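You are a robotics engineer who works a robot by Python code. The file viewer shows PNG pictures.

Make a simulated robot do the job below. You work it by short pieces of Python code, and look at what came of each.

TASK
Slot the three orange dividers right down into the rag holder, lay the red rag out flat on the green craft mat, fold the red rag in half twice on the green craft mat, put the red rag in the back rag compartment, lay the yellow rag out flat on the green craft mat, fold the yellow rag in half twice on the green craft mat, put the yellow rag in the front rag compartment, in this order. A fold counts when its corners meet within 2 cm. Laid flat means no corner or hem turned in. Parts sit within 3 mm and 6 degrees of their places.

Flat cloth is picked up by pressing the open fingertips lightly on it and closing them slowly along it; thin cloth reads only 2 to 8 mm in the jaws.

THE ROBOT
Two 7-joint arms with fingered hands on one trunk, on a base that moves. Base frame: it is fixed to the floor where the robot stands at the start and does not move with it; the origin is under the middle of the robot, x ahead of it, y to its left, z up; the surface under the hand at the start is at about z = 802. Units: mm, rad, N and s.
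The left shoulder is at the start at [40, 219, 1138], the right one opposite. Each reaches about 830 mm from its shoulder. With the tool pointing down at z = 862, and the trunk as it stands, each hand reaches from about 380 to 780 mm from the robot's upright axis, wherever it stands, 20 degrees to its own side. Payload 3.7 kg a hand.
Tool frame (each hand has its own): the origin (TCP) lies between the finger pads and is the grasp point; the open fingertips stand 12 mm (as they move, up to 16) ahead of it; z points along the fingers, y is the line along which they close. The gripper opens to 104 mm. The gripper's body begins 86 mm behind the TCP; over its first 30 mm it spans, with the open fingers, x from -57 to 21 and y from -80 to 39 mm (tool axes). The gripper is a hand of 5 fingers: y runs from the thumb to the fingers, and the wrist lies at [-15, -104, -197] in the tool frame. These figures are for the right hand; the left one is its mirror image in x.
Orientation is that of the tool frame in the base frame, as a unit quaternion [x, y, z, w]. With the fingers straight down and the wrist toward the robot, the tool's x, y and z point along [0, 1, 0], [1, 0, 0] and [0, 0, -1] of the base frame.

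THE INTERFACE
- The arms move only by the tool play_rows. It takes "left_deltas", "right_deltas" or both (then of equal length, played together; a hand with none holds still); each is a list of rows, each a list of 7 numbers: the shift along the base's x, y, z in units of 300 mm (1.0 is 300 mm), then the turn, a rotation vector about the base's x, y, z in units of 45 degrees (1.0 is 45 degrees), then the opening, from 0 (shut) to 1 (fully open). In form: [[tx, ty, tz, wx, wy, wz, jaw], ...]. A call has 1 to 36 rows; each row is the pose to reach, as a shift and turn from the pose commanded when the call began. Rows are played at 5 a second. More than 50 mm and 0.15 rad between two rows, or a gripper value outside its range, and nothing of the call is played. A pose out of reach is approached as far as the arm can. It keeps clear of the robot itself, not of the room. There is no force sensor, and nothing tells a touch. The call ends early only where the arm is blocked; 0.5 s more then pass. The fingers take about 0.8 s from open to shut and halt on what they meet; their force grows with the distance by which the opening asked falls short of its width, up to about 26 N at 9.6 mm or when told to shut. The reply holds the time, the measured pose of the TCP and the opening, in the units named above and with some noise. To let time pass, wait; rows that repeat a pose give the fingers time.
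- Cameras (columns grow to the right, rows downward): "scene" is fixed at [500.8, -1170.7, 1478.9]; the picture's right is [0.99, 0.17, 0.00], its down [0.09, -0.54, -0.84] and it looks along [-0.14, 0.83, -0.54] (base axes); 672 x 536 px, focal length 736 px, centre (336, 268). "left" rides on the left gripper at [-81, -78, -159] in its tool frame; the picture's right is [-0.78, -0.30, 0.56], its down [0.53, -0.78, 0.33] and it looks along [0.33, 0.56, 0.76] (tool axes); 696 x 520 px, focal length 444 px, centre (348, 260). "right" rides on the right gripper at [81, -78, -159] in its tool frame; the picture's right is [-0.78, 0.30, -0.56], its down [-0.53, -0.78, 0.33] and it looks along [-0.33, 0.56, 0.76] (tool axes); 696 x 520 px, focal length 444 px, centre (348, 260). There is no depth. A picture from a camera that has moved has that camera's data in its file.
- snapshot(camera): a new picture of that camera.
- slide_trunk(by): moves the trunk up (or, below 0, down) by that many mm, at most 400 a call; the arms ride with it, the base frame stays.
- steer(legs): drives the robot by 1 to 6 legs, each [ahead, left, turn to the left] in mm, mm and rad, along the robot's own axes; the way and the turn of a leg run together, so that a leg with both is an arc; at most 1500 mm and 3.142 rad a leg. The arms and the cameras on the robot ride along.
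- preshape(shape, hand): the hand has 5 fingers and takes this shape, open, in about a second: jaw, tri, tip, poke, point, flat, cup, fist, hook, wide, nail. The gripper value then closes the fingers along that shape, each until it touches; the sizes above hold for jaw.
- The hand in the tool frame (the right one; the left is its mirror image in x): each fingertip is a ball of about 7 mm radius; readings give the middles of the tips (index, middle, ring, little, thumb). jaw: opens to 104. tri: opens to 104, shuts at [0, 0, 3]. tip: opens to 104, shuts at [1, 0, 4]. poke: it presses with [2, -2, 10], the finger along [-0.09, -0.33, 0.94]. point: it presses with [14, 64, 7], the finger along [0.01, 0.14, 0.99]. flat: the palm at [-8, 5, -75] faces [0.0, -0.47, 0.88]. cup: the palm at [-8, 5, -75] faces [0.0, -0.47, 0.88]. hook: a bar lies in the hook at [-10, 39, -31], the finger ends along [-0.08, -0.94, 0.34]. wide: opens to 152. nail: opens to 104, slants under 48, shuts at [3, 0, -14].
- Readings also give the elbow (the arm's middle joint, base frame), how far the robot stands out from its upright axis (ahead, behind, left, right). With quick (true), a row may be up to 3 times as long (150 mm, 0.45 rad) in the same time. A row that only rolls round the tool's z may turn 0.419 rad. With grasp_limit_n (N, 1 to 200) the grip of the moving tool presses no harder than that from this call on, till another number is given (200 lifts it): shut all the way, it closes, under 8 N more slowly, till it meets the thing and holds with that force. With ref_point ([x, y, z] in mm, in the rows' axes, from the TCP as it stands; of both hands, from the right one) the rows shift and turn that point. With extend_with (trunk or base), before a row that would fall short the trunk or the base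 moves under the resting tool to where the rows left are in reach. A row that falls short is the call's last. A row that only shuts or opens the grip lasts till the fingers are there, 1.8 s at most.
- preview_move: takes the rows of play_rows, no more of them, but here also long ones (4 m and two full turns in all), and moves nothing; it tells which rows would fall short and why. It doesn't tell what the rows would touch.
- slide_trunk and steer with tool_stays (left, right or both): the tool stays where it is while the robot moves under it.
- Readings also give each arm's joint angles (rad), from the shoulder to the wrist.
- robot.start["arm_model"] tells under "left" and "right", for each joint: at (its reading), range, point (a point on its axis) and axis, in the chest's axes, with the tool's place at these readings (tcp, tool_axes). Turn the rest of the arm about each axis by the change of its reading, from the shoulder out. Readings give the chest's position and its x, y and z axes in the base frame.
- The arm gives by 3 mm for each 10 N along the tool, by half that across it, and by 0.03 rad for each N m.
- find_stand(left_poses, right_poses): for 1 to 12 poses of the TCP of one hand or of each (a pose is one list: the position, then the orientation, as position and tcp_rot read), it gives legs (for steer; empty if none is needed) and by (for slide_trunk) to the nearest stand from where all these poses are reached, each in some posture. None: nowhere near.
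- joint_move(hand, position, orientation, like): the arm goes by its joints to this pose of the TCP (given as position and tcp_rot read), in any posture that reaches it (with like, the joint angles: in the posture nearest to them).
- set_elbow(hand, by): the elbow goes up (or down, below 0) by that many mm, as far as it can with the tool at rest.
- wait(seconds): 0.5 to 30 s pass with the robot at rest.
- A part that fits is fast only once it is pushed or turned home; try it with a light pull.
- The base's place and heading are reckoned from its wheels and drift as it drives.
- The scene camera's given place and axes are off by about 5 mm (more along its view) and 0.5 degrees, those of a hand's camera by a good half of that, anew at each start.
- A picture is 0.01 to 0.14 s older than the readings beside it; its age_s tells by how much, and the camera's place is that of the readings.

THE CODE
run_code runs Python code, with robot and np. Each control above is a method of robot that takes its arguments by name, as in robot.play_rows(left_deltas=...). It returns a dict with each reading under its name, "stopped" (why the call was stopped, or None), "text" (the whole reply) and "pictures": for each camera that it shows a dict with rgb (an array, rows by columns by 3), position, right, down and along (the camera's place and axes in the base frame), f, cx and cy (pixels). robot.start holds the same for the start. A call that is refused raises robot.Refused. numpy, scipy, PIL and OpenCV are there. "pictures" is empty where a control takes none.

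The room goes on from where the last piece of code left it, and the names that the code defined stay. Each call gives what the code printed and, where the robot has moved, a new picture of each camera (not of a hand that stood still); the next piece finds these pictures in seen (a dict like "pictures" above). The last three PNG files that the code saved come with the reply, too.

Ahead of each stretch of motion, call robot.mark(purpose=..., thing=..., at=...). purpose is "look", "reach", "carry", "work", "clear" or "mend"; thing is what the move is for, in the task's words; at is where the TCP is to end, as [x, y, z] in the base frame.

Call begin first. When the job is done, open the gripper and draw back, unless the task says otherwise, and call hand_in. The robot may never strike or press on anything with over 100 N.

Request:
begin()

```text
The code runs in /workdir/runs/start0.
clock: 0.0
left_position: [419.9, -72.6, 1066.5]
left_tcp_rot: [0.706, 0.708, 0.0, 0.0]
left_finger_gap: 103.6
left_shape: jaw
left_fingertips: [[-5.8, 58.1, 3.2], [10.9, 58.7, 3.8], [28.6, 59.9, -0.1], [42.6, 57.0, -18.5], [0.0, -59.0, 2.4]]
left_joint angles: [1.951, 0.122, -1.517, 1.808, 1.319, -1.653, 1.672]
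left_elbow: [334.7, 238.9, 1255.6]
right_position: [377.0, -424.8, 1147.2]
right_tcp_rot: [0.708, 0.707, 0.0, -0.002]
right_finger_gap: 103.6
right_shape: jaw
right_fingertips: [[6.3, 57.2, 2.8], [-10.8, 59.2, 4.5], [-28.2, 58.6, -0.5], [-43.0, 56.7, -19.3], [-0.4, -58.6, 1.7]]
right_joint angles: [0.417, 1.77, 0.171, 1.93, 1.731, -1.445, 0.389]
right_elbow: [32.8, -529.6, 1206.8]
trunk travel left (down, up): [-375.0, 96.0]
robot x, y, heading: [-0.4, -0.9, -0.003]
stands out: [497.0, 360.0, 289.0, 601.0]
chest position: [1.4, -2.2, 1137.7]
chest axes: [[1.0, 0.0, -0.0011], [0.0, 1.0, 0.0023], [0.0011, -0.0023, 1.0]]
at 0 s; pictures: scene, right, left
```

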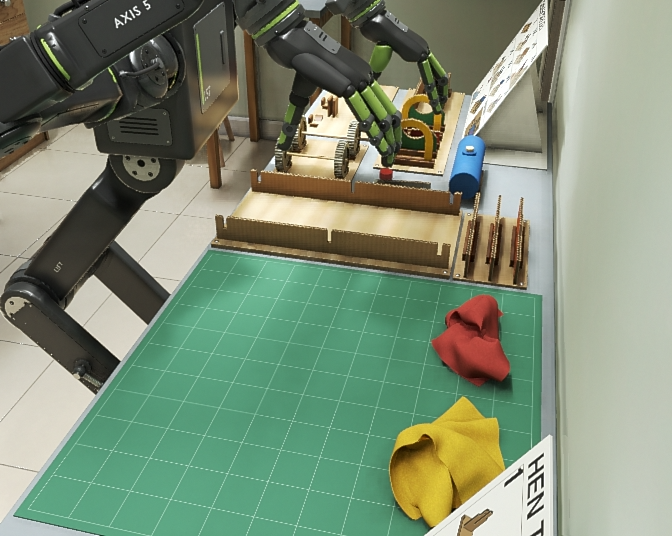

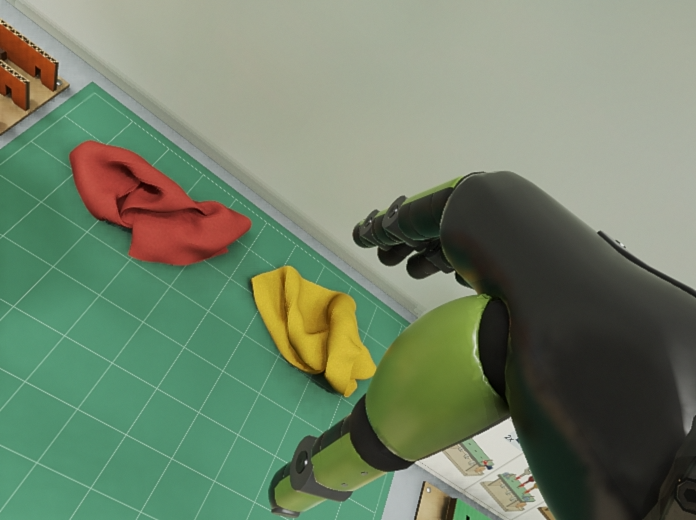

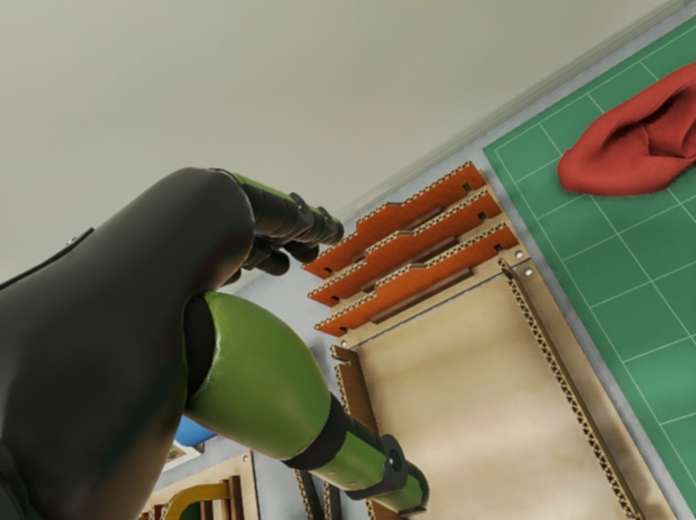

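```python
import numpy as np, cv2, json
from PIL import Image
print(robot.start.keys())
P0=robot.start['pictures']
for k,v in P0.items():
    print(k,{a:(np.round(b,4).tolist() if a!='rgb' else b.shape) for a,b in v.items() if not isinstance(b,str)})
print(robot.start['arm_model'])
def crop(pic,box,scale,name):
    x0,y0,x1,y1=box
    im=Image.fromarray(pic['rgb']).crop(box).resize((int((x1-x0)*scale),int((y1-y0)*scale)),Image.BICUBIC)
    a=np.array(im)
    step=10 if scale>=6 else (20 if scale>=3 else 50)
    for x in range((x0//step+1)*step,x1,step):
        X=int((x-x0+0.5)*scale); cv2.line(a,(X,0),(X,8),(255,255,0),1); cv2.putText(a,str(x),(X-12,20),0,0.38,(255,255,0),1)
    for y in range((y0//step+1)*step,y1,step):
        Y=int((y-y0+0.5)*scale); cv2.line(a,(0,Y),(8,Y),(255,255,0),1); cv2.putText(a,str(y),(10,Y+4),0,0.38,(255,255,0),1)
    Image.fromarray(a).save(name)
crop(P0['scene'],(190,140,560,310),3.5,'a.png')
crop(P0['left'],(280,130,696,520),3,'b.png')
crop(P0['scene'],(0,0,672,536),2,'c.png')
```

```text
dict_keys(['stopped', 'text', 'clock', 'left_position', 'left_tcp_rot', 'left_finger_gap', 'left_shape', 'left_fingertips', 'left_joint angles', 'left_elbow', 'right_position', 'right_tcp_rot', 'right_finger_gap', 'right_shape', 'right_fingertips', 'right_joint angles', 'right_elbow', 'trunk travel left (down, up)', 'robot x, y, heading', 'stands out', 'chest position', 'chest axes', 'pictures', 'arm_model'])
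scene {'position': [500.8, -1170.7, 1478.9], 'right': [0.9861, 0.1662, 0.0], 'down': [0.0905, -0.5369, -0.8388], 'along': [-0.1394, 0.8271, -0.5445], 'f': 736.3, 'cx': 336.0, 'cy': 268.0, 'age_s': 0.043, 'rgb': (536, 672, 3)}
right {'position': [300.9, -343.3, 1307.1], 'right': [0.2969, -0.7768, 0.5554], 'down': [-0.7771, -0.5345, -0.3322], 'along': [0.5549, -0.333, -0.7623], 'f': 444.5, 'cx': 348.0, 'cy': 260.0, 'age_s': 0.051, 'rgb': (520, 696, 3)}
left {'position': [343.3, -153.4, 1226.9], 'right': [-0.2961, -0.7766, -0.5561], 'down': [-0.7779, 0.5339, -0.3313], 'along': [0.5542, 0.3345, -0.7623], 'f': 444.5, 'cx': 348.0, 'cy': 260.0, 'age_s': 0.039, 'rgb': (520, 696, 3)}
{'left': {'at': [1.95145, 0.12147, -1.51582, 1.80903, 1.31947, -1.65248, 1.67255], 'range': [[-1.15192, 2.96706], [-0.40143, 2.56563], [-2.56563, 2.56563], [0.03491, 2.51327], [-2.86234, 2.86234], [-2.00713, 2.00713], [-3.00197, 3.00197]], 'point': [[38.7, 153.2, 0.3], [38.7, 221.7, 0.1], [126.4, 233.3, 35.3], [332.8, 240.6, 119.3], [339.1, 145.4, 127.7], [313.6, -52.1, 129.4], [346.7, -52.2, 85.5]], 'axis': [[0.0, -1.0, 0.0023], [-0.3726, 0.0021, 0.928], [-0.9212, -0.1219, -0.3696], [0.3782, -0.0566, -0.924], [0.1282, 0.9917, -0.0083], [-0.794, 0.0976, -0.6], [-0.6027, 0.0024, 0.798]], 'slides': [False, False, False, False, False, False, False], 'tcp': [418.3, -67.8, -67.7], 'tool_axes': [[-0.0017, 1.0, -0.0043], [1.0, 0.0017, 0.0011], [0.0011, -0.0043, -1.0]]}, 'right': {'at': [0.41713, 1.77064, 0.17052, 1.93086, 1.73119, -1.44531, 0.38921], 'range': [[-1.15192, 2.96706], [-0.40143, 2.56563], [-2.56563, 2.56563], [0.03491, 2.51327], [-2.86234, 2.86234], [-2.00713, 2.00713], [-3.00197, 3.00197]], 'point': [[38.7, -148.0, 1.0], [38.7, -216.6, 1.1], [31.1, -309.8, 18.6], [29.8, -526.6, 70.4], [109.9,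 -509.3, 120.1], [270.8, -434.1, 210.1], [303.9, -434.2, 166.2]], 'axis': [[0.0, -1.0, 0.0023], [-0.9138, -0.0009, -0.4061], [-0.0806, -0.9797, 0.1836], [-0.5474, 0.1975, 0.8133], [0.808, 0.3778, 0.4521], [0.3026, -0.9245, 0.2318], [0.6027, -0.0027, -0.7979]], 'slides': [False, False, False, False, False, False, False], 'tcp': [375.4, -419.8, 12.9], 'tool_axes': [[0.0001, 1.0, -0.0033], [1.0, -0.0001, 0.0012], [0.0012, -0.0033, -1.0]]}}
at 0 s; pictures: a.png, b.png, c.png
```

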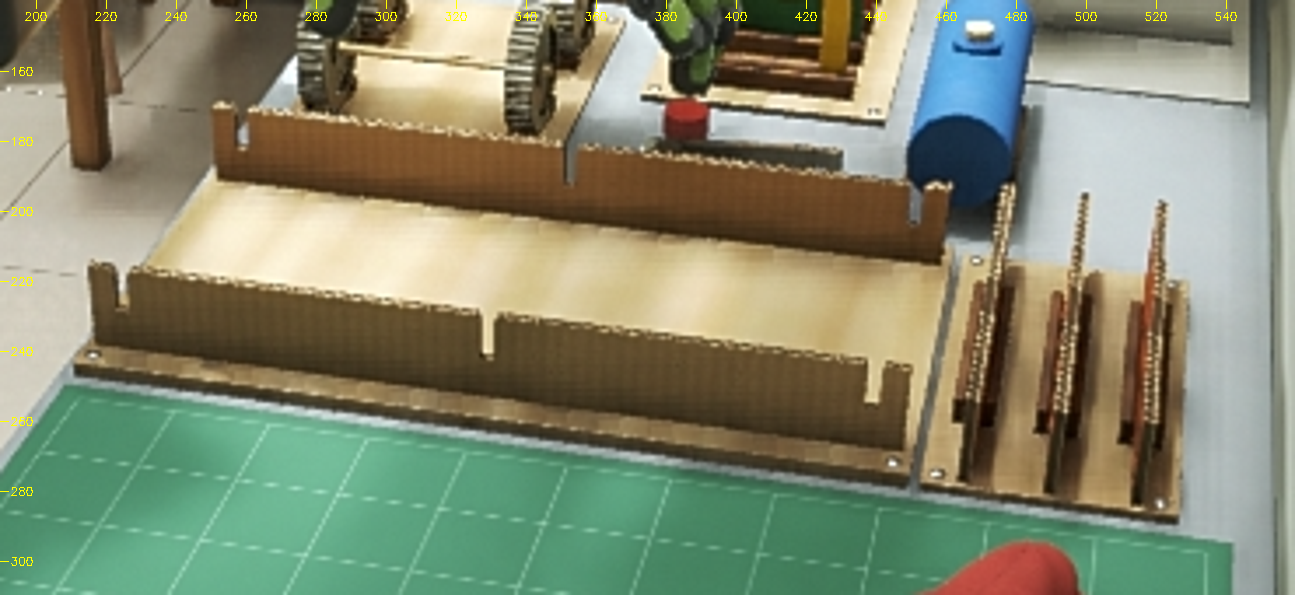

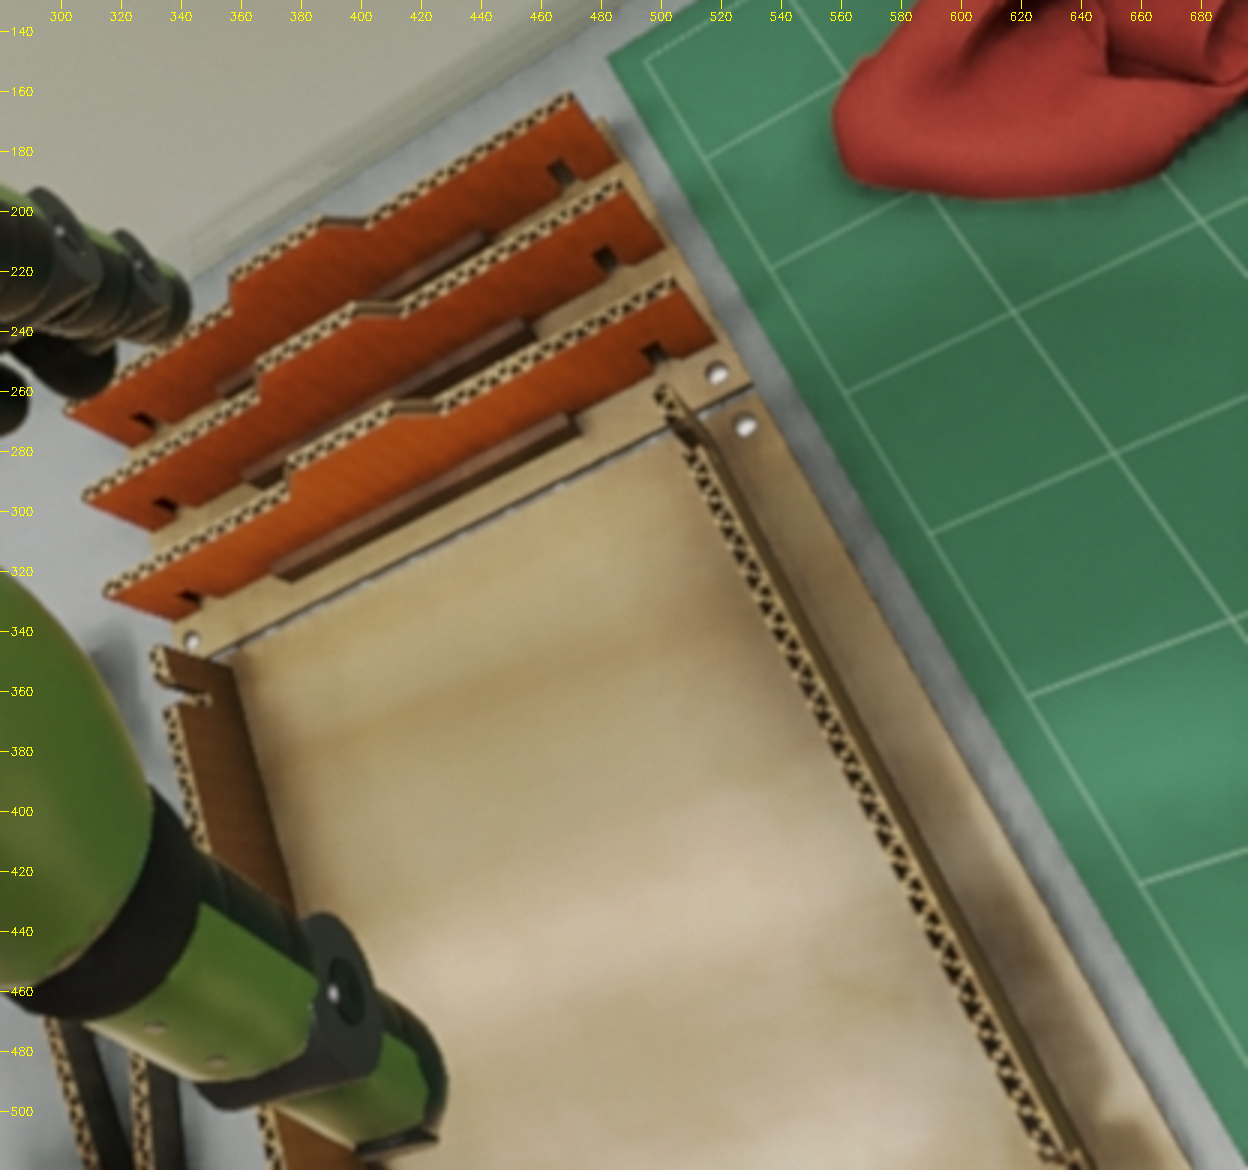

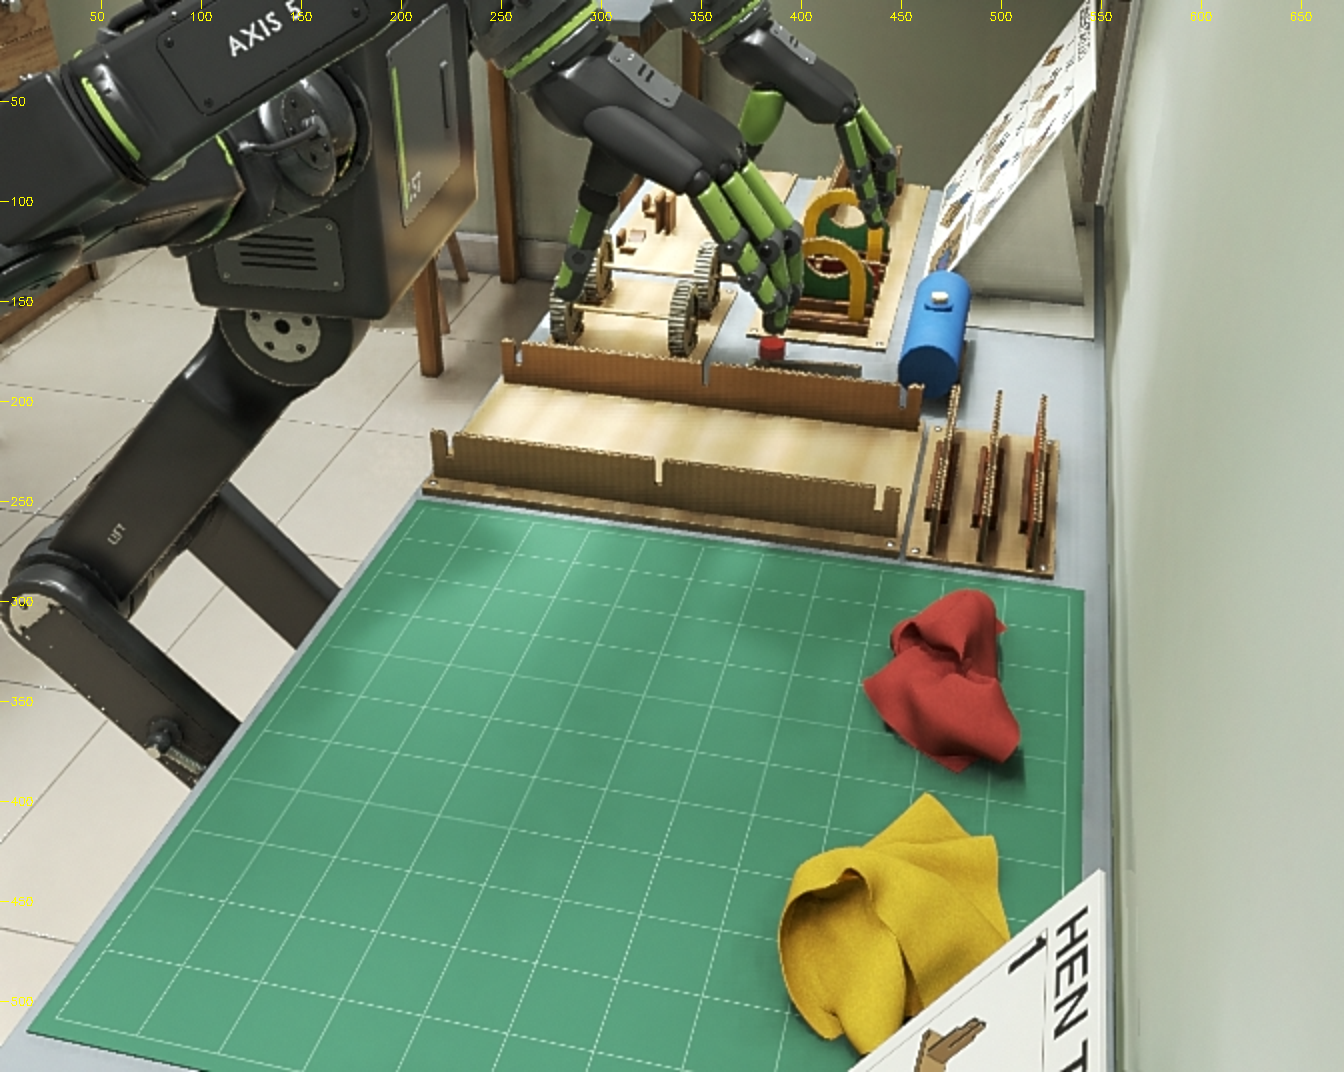

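```python
from scipy.spatial.transform import Rotation as R
def ray(p,u,v):
    d=np.array(p['along'])+np.array(p['right'])*(u-p['cx'])/p['f']+np.array(p['down'])*(v-p['cy'])/p['f']
    return np.array(p['position'],float),d/np.linalg.norm(d)
def onz(p,u,v,z):
    o,d=ray(p,u,v); return o+d*(z-o[2])/d[2]
def proj(p,X):
    X=np.array(X,float)-np.array(p['position'])
    w=X@np.array(p['along'])
    return np.stack([p['cx']+p['f']*(X@np.array(p['right']))/w,p['cy']+p['f']*(X@np.array(p['down']))/w],-1)
def tri(obs):
    A=np.zeros((3,3));b=np.zeros(3);L=[]
    for p,u,v in obs:
        o,d=ray(p,u,v);M=np.eye(3)-np.outer(d,d);A+=M;b+=M@o;L.append((o,M))
    X=np.linalg.solve(A,b)
    return np.round(X,1),[round(float(np.linalg.norm(M@(X-o))),1) for o,M in L]
np.set_printoptions(suppress=True,precision=1,linewidth=160)
S,L,Rr=P0['scene'],P0['left'],P0['right']
print('mat corner',tri([(S,541.5,295.3),(L,482,149),(Rr,92.5,81.5)]))
print('screw holder',tri([(S,444.7,272),(L,528,271.7)]))
print('screw rack',tri([(S,457.3,274.7),(L,518.5,254)]))
print('screw rack far',tri([(S,468.5,214),(L,343.5,343)]))
print('near wall end top',tri([(S,450,244.5),(L,500,259)]))
print('far wall end top',tri([(S,461,193),(L,331.5,345.5)]))
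for n,uv in dict(matFL=(208,249.5),matFR=(13.5,516),matBL=(541.5,295.3),red=(470,340),yel=(445,465)).items(): print(n,onz(S,*uv,804))
def ortho(p,x0,x1,y0,y1,z,s=1.5,grid=50):
    # picture: up=+x, left=+y
    H=int((x1-x0)*s);W=int((y1-y0)*s)
    xs=x1-(np.arange(H)+.5)/s; ys=y1-(np.arange(W)+.5)/s
    X=np.stack(np.broadcast_arrays(xs[:,None],ys[None,:],z),-1).astype(float)
    uv=proj(p,X).astype(np.float32)
    a=cv2.remap(p['rgb'],uv[...,0],uv[...,1],cv2.INTER_CUBIC)
    if grid:
        for x in range(int(np.ceil(x0/grid))*grid,int(x1),grid):
            Y=int((x1-x)*s);cv2.line(a,(0,Y),(10,Y),(255,255,0),1);cv2.putText(a,str(x),(12,Y+4),0,0.4,(255,255,0),1)
            for y in range(int(np.ceil(y0/grid))*grid,int(y1),grid):
                cv2.drawMarker(a,(int((y1-y)*s),Y),(0,255,255),cv2.MARKER_CROSS,5,1)
        for y in range(int(np.ceil(y0/grid))*grid,int(y1),grid):
            Xp=int((y1-y)*s);cv2.line(a,(Xp,0),(Xp,10),(255,255,0),1);cv2.putText(a,str(y),(Xp-14,22),0,0.4,(255,255,0),1)
    return a
def save(a,n): Image.fromarray(a).save(n)
save(ortho(S,100,750,-800,300,804,1.3),'a.png')
save(ortho(Rr,100,750,-800,300,804,1.3),'b.png')
save(ortho(L,100,750,-800,300,804,1.3),'c.png')
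```

```text
mat corner (array([ 666.6, -170.6,  807.3]), [3.7, 2.7, 1.1])
screw holder (array([ 511.7, -140. ,  813.8]), [3.1, 3.1])
screw rack (array([ 532.5, -141.7,  812. ]), [3.3, 3.3])
screw rack far (array([547.1,  67.4, 814.3]), [3.6, 3.6])
near wall end top (array([ 515.6, -128.1,  860. ]), [2.8, 2.8])
far wall end top (array([528.4,  56. , 862.1]), [2.9, 2.9])
matFL [  97.1 -124.1  804. ]
matFR [  59.5 -702.7  804. ]
matBL [ 664.  -169.9  804. ]
red [ 553.5 -303.7  804. ]
yel [ 527.8 -549.2  804. ]
at 0 s; pictures: a.png, b.png, c.png
```

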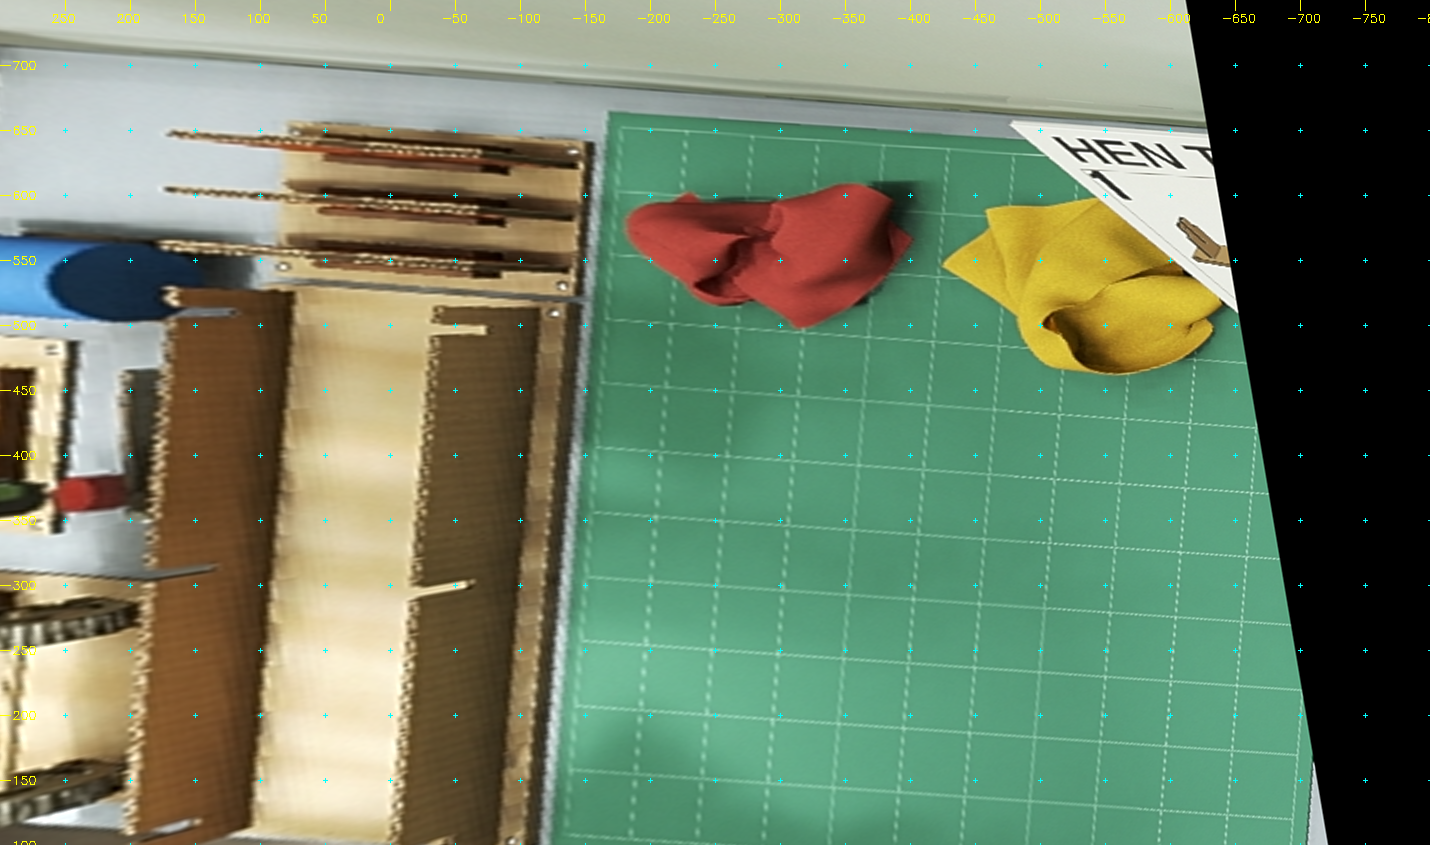

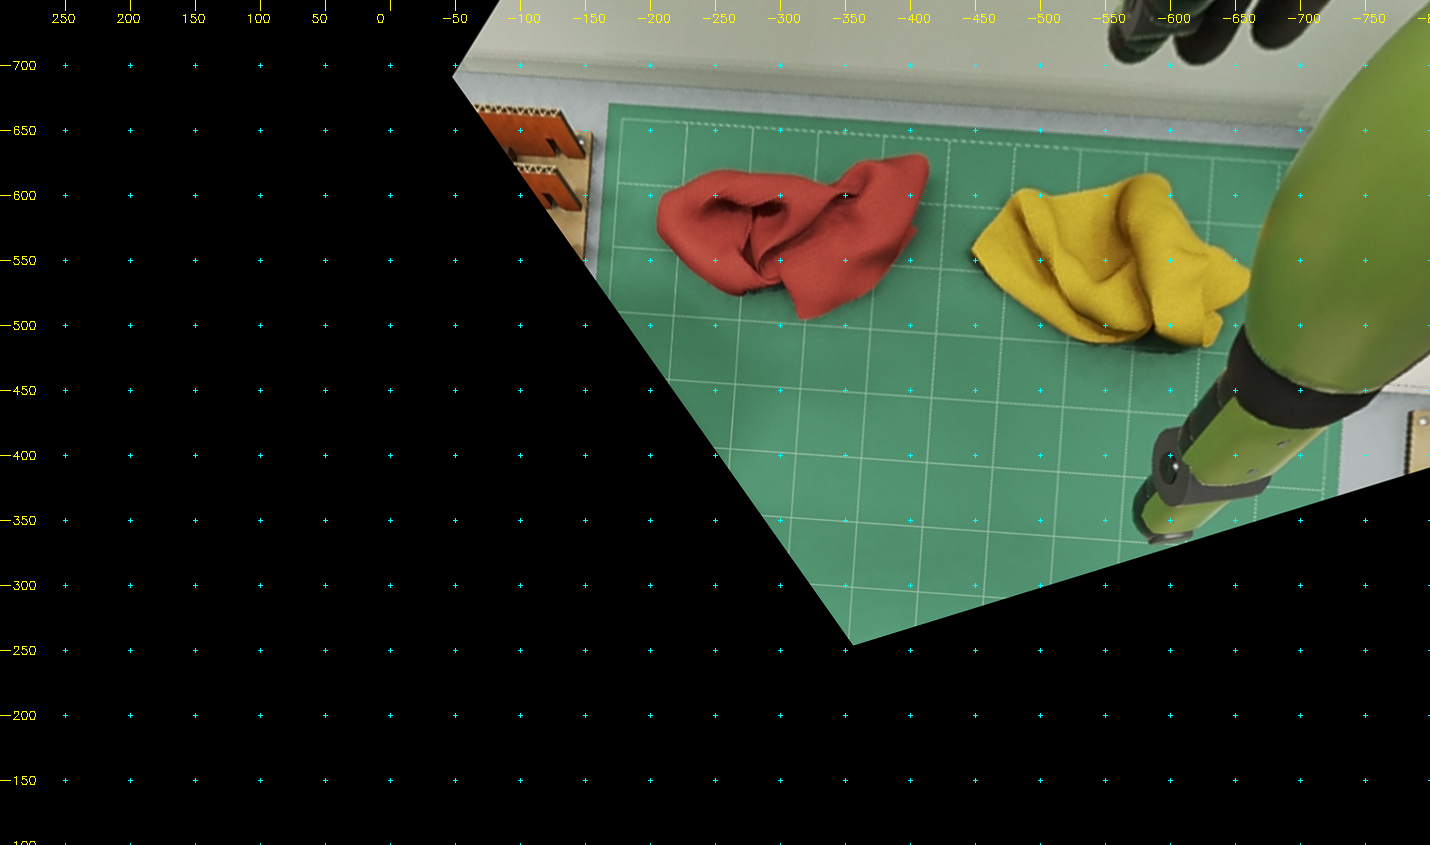

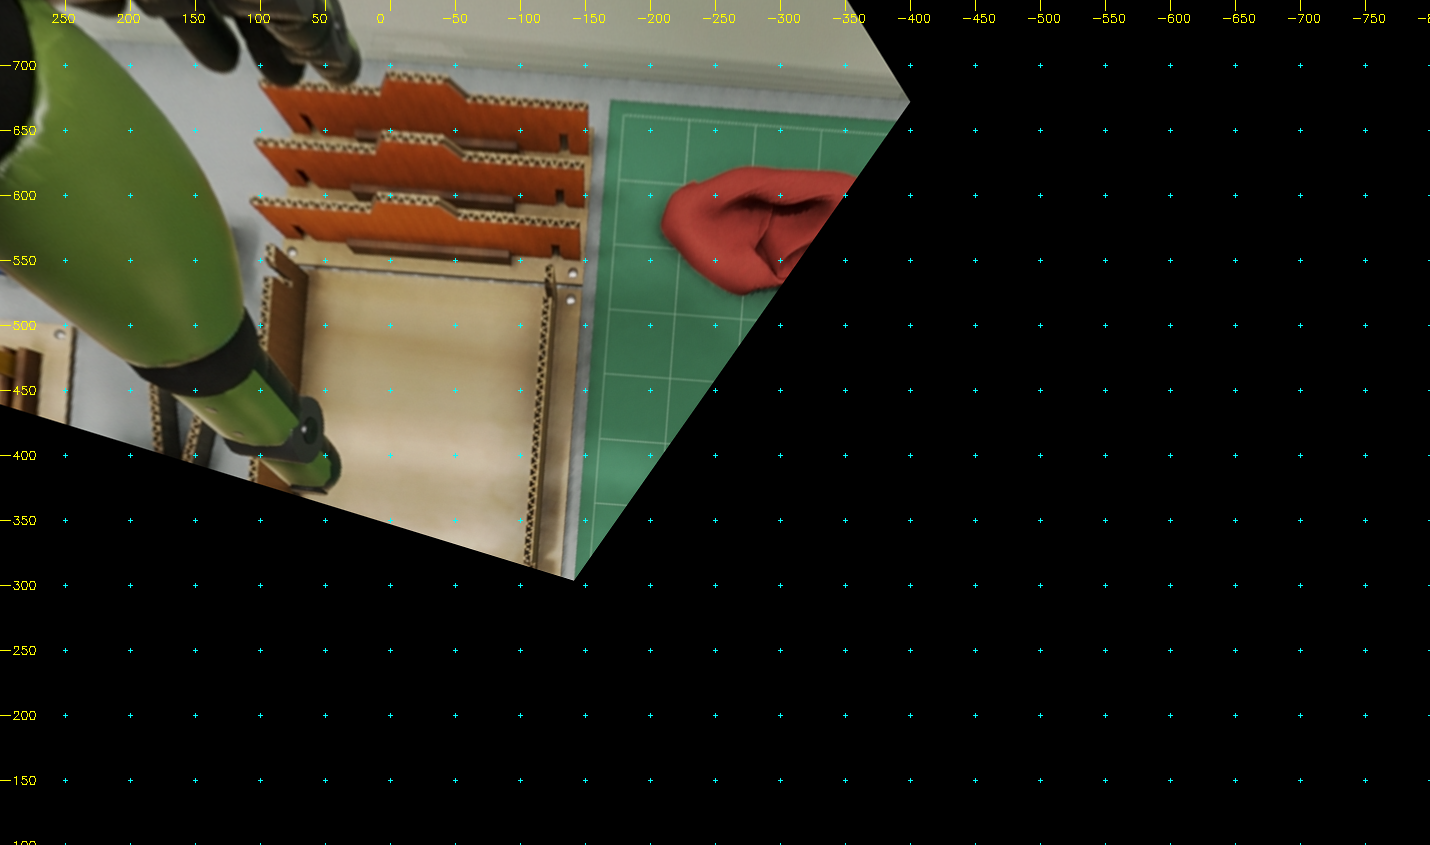

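```python
from scipy.optimize import least_squares
from scipy.ndimage import map_coordinates, gaussian_filter
def camR(p): 
    M=np.array([p['right'],p['down'],p['along']],float).T
    U,_,Vt=np.linalg.svd(M); return U@Vt
def mkcam(p,pos,Rm):
    q=dict(p); q['position']=np.array(pos,float); q['right'],q['down'],q['along']=Rm[:,0],Rm[:,1],Rm[:,2]; return q
def Rz(a): return R.from_rotvec([0,0,a]).as_matrix()
def perturb(p,x): return mkcam(p,np.array(p['position'])+x[:3],R.from_rotvec(np.array(x[3:6])*1e-3).as_matrix()@camR(p))
def tomat(p,m): # m=(x,y,z,yaw) of mat frame in base
    Q=Rz(m[3]).T; return mkcam(p,Q@(np.array(p['position'])-np.array(m[:3])),Q@camR(p))
def greenmask(rgb):
    h=cv2.cvtColor(rgb,cv2.COLOR_RGB2HSV)
    return (h[...,0]>62)&(h[...,0]<90)&(h[...,1]>35)&(h[...,2]>50)
def gridpts(pm,win=5,thr=6):
    rgb=pm['rgb']; g=gaussian_filter(rgb.astype(float)@[0.5,0.3,0.2],0.6)
    gm=cv2.erode(cv2.morphologyEx(greenmask(rgb).astype(np.uint8),cv2.MORPH_CLOSE,np.ones((3,3),np.uint8)),np.ones((7,7),np.uint8))>0
    out=[]; H,W=g.shape; ts=np.arange(-win-2,win+2.01,0.25)
    for ax in (0,1):
        for i in range(12):
            for j in range(11):
                for fr in (0.3,0.5,0.7):
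                    X=np.zeros(3);X[ax]=-50*i;X[1-ax]=-50*(j+fr); D=np.zeros(3);D[1-ax]=1
                    if (X-pm['position'])@pm['along']<50: continue
                    u=proj(pm,X); 
                    if not(10<u[0]<W-10 and 10<u[1]<H-10) or not gm[int(u[1]),int(u[0])]: continue
                    t=proj(pm,X+D)-u;t/=np.linalg.norm(t);n=np.array([-t[1],t[0]])
                    pts=u+ts[:,None,None]*n+np.arange(-2,3)[None,:,None]*t
                    pr=map_coordinates(g,[pts[...,1],pts[...,0]],order=1).mean(1)
                    rid=pr[8:-8]-(pr[:-16]+pr[16:])/2; k=rid.argmax()
                    if rid[k]<thr*0.5 or k in(0,len(rid)-1): continue
                    dk=0.5*(rid[k-1]-rid[k+1])/(rid[k-1]-2*rid[k]+rid[k+1])
                    out.append((X,D,u+n*(ts[k+8]+dk*.25)))
    return [np.array(a) for a in zip(*out)] if out else None
def gridres(pm,G):
    X,D,U=G; u=proj(pm,X);t=proj(pm,X+D)-u;t/=np.linalg.norm(t,axis=1)[:,None]
    return (U-u)[:,0]*-t[:,1]+(U-u)[:,1]*t[:,0]
def fitgrid(pm,wins=(8,4,2.5)):
    for w in wins:
        G=gridpts(pm,w)
        r=least_squares(lambda x:np.r_[gridres(perturb(pm,x),G),x*0.01],np.zeros(6),loss='soft_l1',f_scale=0.3)
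        pm=perturb(pm,r.x)
    e=gridres(pm,G); return pm,G,len(e),np.median(abs(e))
mat0=np.array([657,-179,804,np.radians(-4.2)])
fit={}
for k,p in P0.items():
    pm,G,n,e=fitgrid(tomat(p,mat0)); fit[k]=(pm,G)
    Q=camR(p)@camR(pm).T; t=np.array(p['position'])-Q@pm['position']
    print(k,n,round(e,3),'cam in mat',pm['position'],'mat in base',t,np.round(np.degrees(R.from_matrix(Q).as_rotvec()),2).tolist())
save(ortho(fit['scene'][0],-600,60,-620,420,0,1.3),'a.png')
save(ortho(fit['right'][0],-600,60,-620,420,0,1.3),'b.png')
save(ortho(fit['left'][0],-600,60,-620,420,0,1.3),'c.png')
```

```text
scene 586 0.178 cam in mat [ -83.4 -994.5  690. ] mat in base [ 655.2 -175.3  802.6] [0.8, 0.15, -4.19]
right 253 0.242 cam in mat [-359.  -190.   494.3] mat in base [ 659.5 -180.3  802.9] [-0.21, 1.47, -4.02]
left 69 0.193 cam in mat [-325.9   -0.2  416.9] mat in base [ 660.8 -180.3  804.4] [-0.33, 1.0, -4.4]
at 0 s; pictures: a.png, b.png, c.png
```

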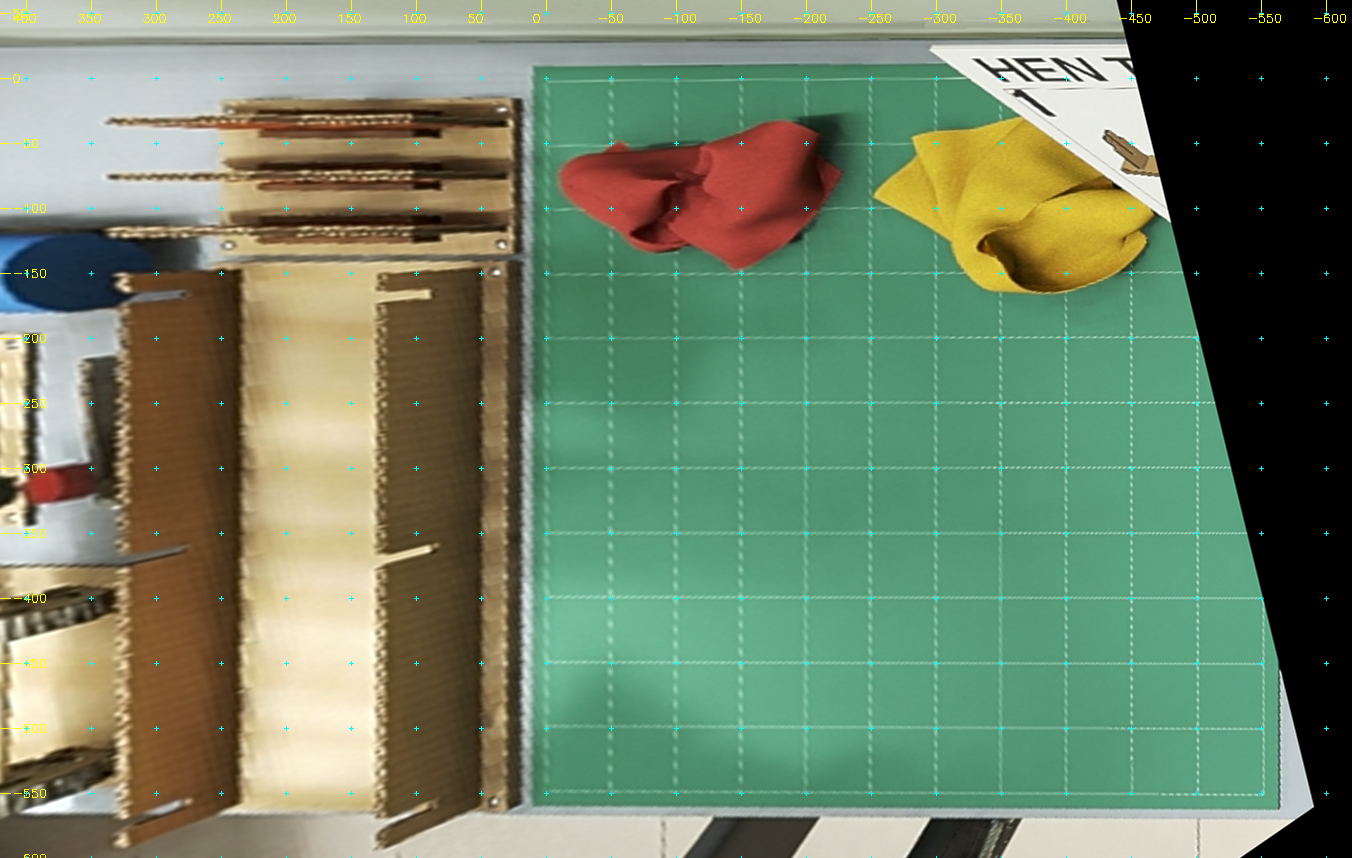

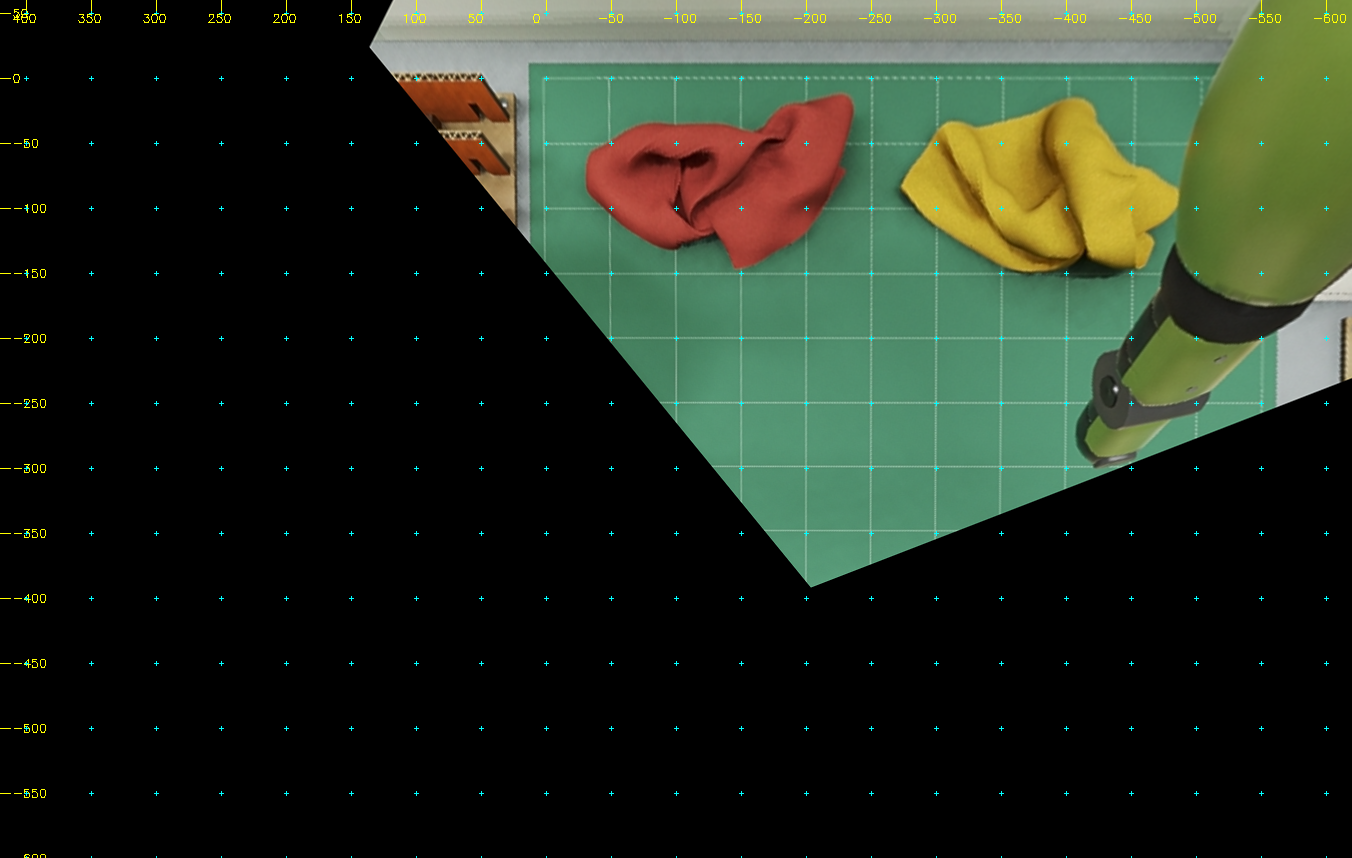

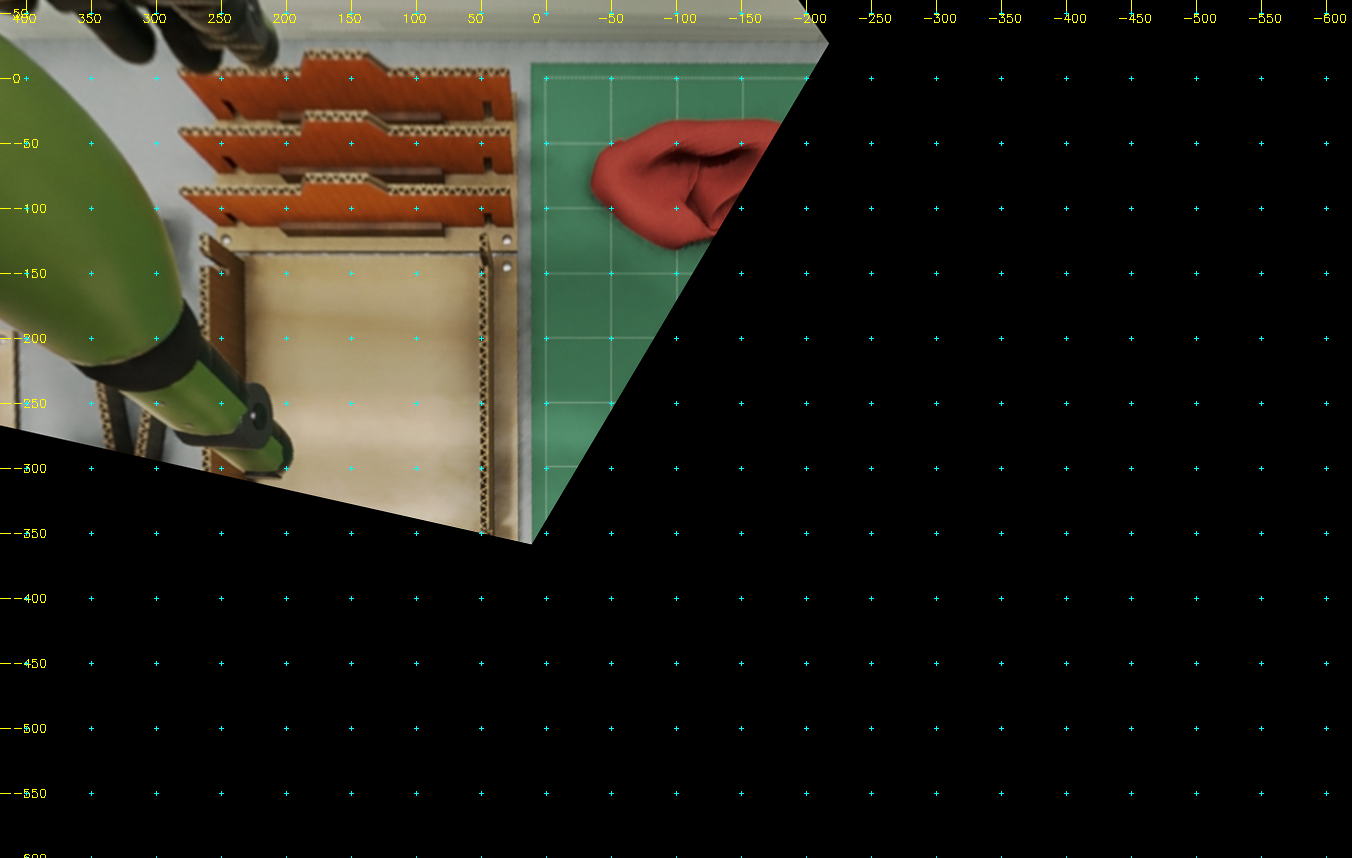

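```python
def proj(p,X):
    X=np.array(X,float)-np.array(p['position'])
    w=X@np.array(p['along']); x=(X@np.array(p['right']))/w; y=(X@np.array(p['down']))/w
    r2=np.minimum(x*x+y*y,1.6); s=1+p.get('k1',0)*r2+p.get('k2',0)*r2*r2
    return np.stack([p['cx']+p['f']*x*s,p['cy']+p['f']*y*s],-1)
def ray(p,u,v):
    xd=(u-p['cx'])/p['f'];yd=(v-p['cy'])/p['f'];x,y=xd,yd
    for _ in range(12):
        r2=x*x+y*y;s=1+p.get('k1',0)*r2+p.get('k2',0)*r2*r2;x,y=xd/s,yd/s
    d=np.array(p['along'])+np.array(p['right'])*x+np.array(p['down'])*y
    return np.array(p['position'],float),d/np.linalg.norm(d)
np.set_printoptions(precision=3)
for k in P0:
    pm,G=fit[k]
    for mode in ('k','kf'):
        def mk(x):
            q=perturb(pm,x);q['k1']=x[6]*1e-3
            if mode=='kf': q['f']=pm['f']+x[7]
            return q
        x=np.zeros(8);G2=G
        for it in range(3):
            r=least_squares(lambda x:np.r_[gridres(mk(x),G2),x*0.001],x,loss='soft_l1',f_scale=0.3);x=r.x
            G2=gridpts(mk(x),2.5)
        q=mk(x);e=gridres(q,G2);p=P0[k]
        Q=camR(p)@camR(q).T; t=np.array(p['position'])-Q@q['position']
        print(k,mode,len(e),np.median(abs(e)).round(3),x[6:],q['position'],t,np.degrees(R.from_matrix(Q).as_rotvec()))
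```

```text
scene k 588 0.136 [47.154  0.   ] [ -83.231 -998.055  692.813] [ 654.653 -171.718  799.638] [ 0.802  0.208 -4.194]
scene kf 593 0.108 [ 15.8  -17.83] [ -89.234 -978.565  676.591] [ 658.027 -192.963  813.59 ] [ 0.687  0.213 -4.127]
right k 249 0.258 [5.012 0.   ] [-359.347 -189.491  494.718] [ 659.791 -180.554  802.627] [-0.179  1.468 -4.016]
right kf 256 0.239 [25.92  23.368] [-374.325 -185.197  516.832] [ 675.79  -190.179  780.275] [-0.534  1.287 -4.16 ]
left k 69 0.178 [19.009  0.   ] [-324.989   -1.929  422.758] [ 663.246 -179.933  801.135] [-0.397  0.549 -4.532]
left kf 69 0.132 [28.246 29.653] [-342.843   -2.356  435.551] [ 675.952 -168.416  783.765] [ 0.668  1.273 -3.814]
at 0 s; pictures: none, as the robot has not moved
```

```python
keys=['scene','right','left']
base={k:tomat(P0[k],mat0) for k in keys}
def unpack(x):
    m=mat0+np.r_[x[0:3],x[3]*1e-3]
    cams={k:tomat(perturb(P0[k],x[4+6*i:10+6*i]),m) for i,k in enumerate(keys)}
    return m,cams,x[22:34],x[34:46]
def Gadj(G,oa,ob):
    X,D,U=G;X=X.copy()
    ia=D[:,1]==1
    X[ia,0]+=oa[np.round(-X[ia,0]/50).astype(int)]; X[~ia,1]+=ob[np.round(-X[~ia,1]/50).astype(int)]
    return X,D,U
Gs={k:gridpts(fit[k][0],3.5) for k in keys}
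def res(x):
    m,c,oa,ob=unpack(x)
    r=[gridres(c[k],Gadj(Gs[k],oa,ob))/0.2 for k in keys]
    r+=[x[4:7]/5,x[7:10]/8,x[10:13]/3,x[13:16]/5,x[16:19]/3,x[19:22]/5,oa/5,ob/5,[(m[2]-803)/1.5]]
    return np.concatenate(r)
r=least_squares(res,np.zeros(46),loss='soft_l1');m,c,oa,ob=unpack(r.x)
print(m,np.degrees(m[3]));print(r.x[4:22].reshape(3,6));print(oa);print(ob)
for k in keys: print(k,np.median(abs(gridres(c[k],Gadj(Gs[k],oa,ob)))))
```

```text
[ 662.021 -180.077  803.676   -0.072] -4.100874711413905
[[-0.87  -1.337  2.158 -1.033 -7.423 -2.868]
 [-0.189 -1.243 -1.264  5.776 -1.791 -0.518]
 [ 0.504  1.908 -2.717 -0.508  0.284  3.06 ]]
[-2.125 -1.99  -1.184 -1.075 -0.363 -0.272  0.235  0.31   1.101  1.162  2.018  2.207]
[ 2.965  2.571  1.708  1.194  0.674  0.303 -0.281 -0.652 -1.168 -1.648 -2.614 -3.092]
scene 0.04416823086562965
right 0.03852323736493783
left 0.02725159778815861
at 0 s; pictures: none, as the robot has not moved
```

```python
OA,OB=oa.copy(),ob.copy(); MAT=m.copy(); C0=c
def avgsnap(cam,n=6):
    ps=[robot.snapshot(camera=cam)['pictures'][cam] for _ in range(n)]
    p=dict(ps[0]); p['rgb']=np.mean([q['rgb'] for q in ps],0).round().astype(np.uint8)
    pos=np.array([q['position'] for q in ps],float)
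    Rs=R.from_matrix([camR(q) for q in ps]); 
    p=mkcam(p,pos.mean(0),Rs.mean().as_matrix()); p['sd']=(pos.std(0),(Rs*Rs.mean().inv()).as_rotvec().std(0))
    return p
A0={k:avgsnap(k) for k in keys}
for k in keys: print(k,A0[k]['position'],A0[k]['sd'])
print(robot.snapshot(camera='left')['text'])
crop(A0['scene'],(425,180,540,295),10,'a.png')
crop(A0['scene'],(205,160,365,255),9,'b.png')
crop(A0['left'],(295,150,545,375),5.5,'c.png')
```

```text
scene [  500.8 -1170.7  1478.9] (array([0., 0., 0.]), array([0., 0., 0.]))
right [ 300.9 -343.3 1307.1] (array([0., 0., 0.]), array([0., 0., 0.]))
left [ 343.3 -153.4 1226.9] (array([0., 0., 0.]), array([0., 0., 0.]))
taken
at 0 s; pictures: a.png, b.png, c.png
```

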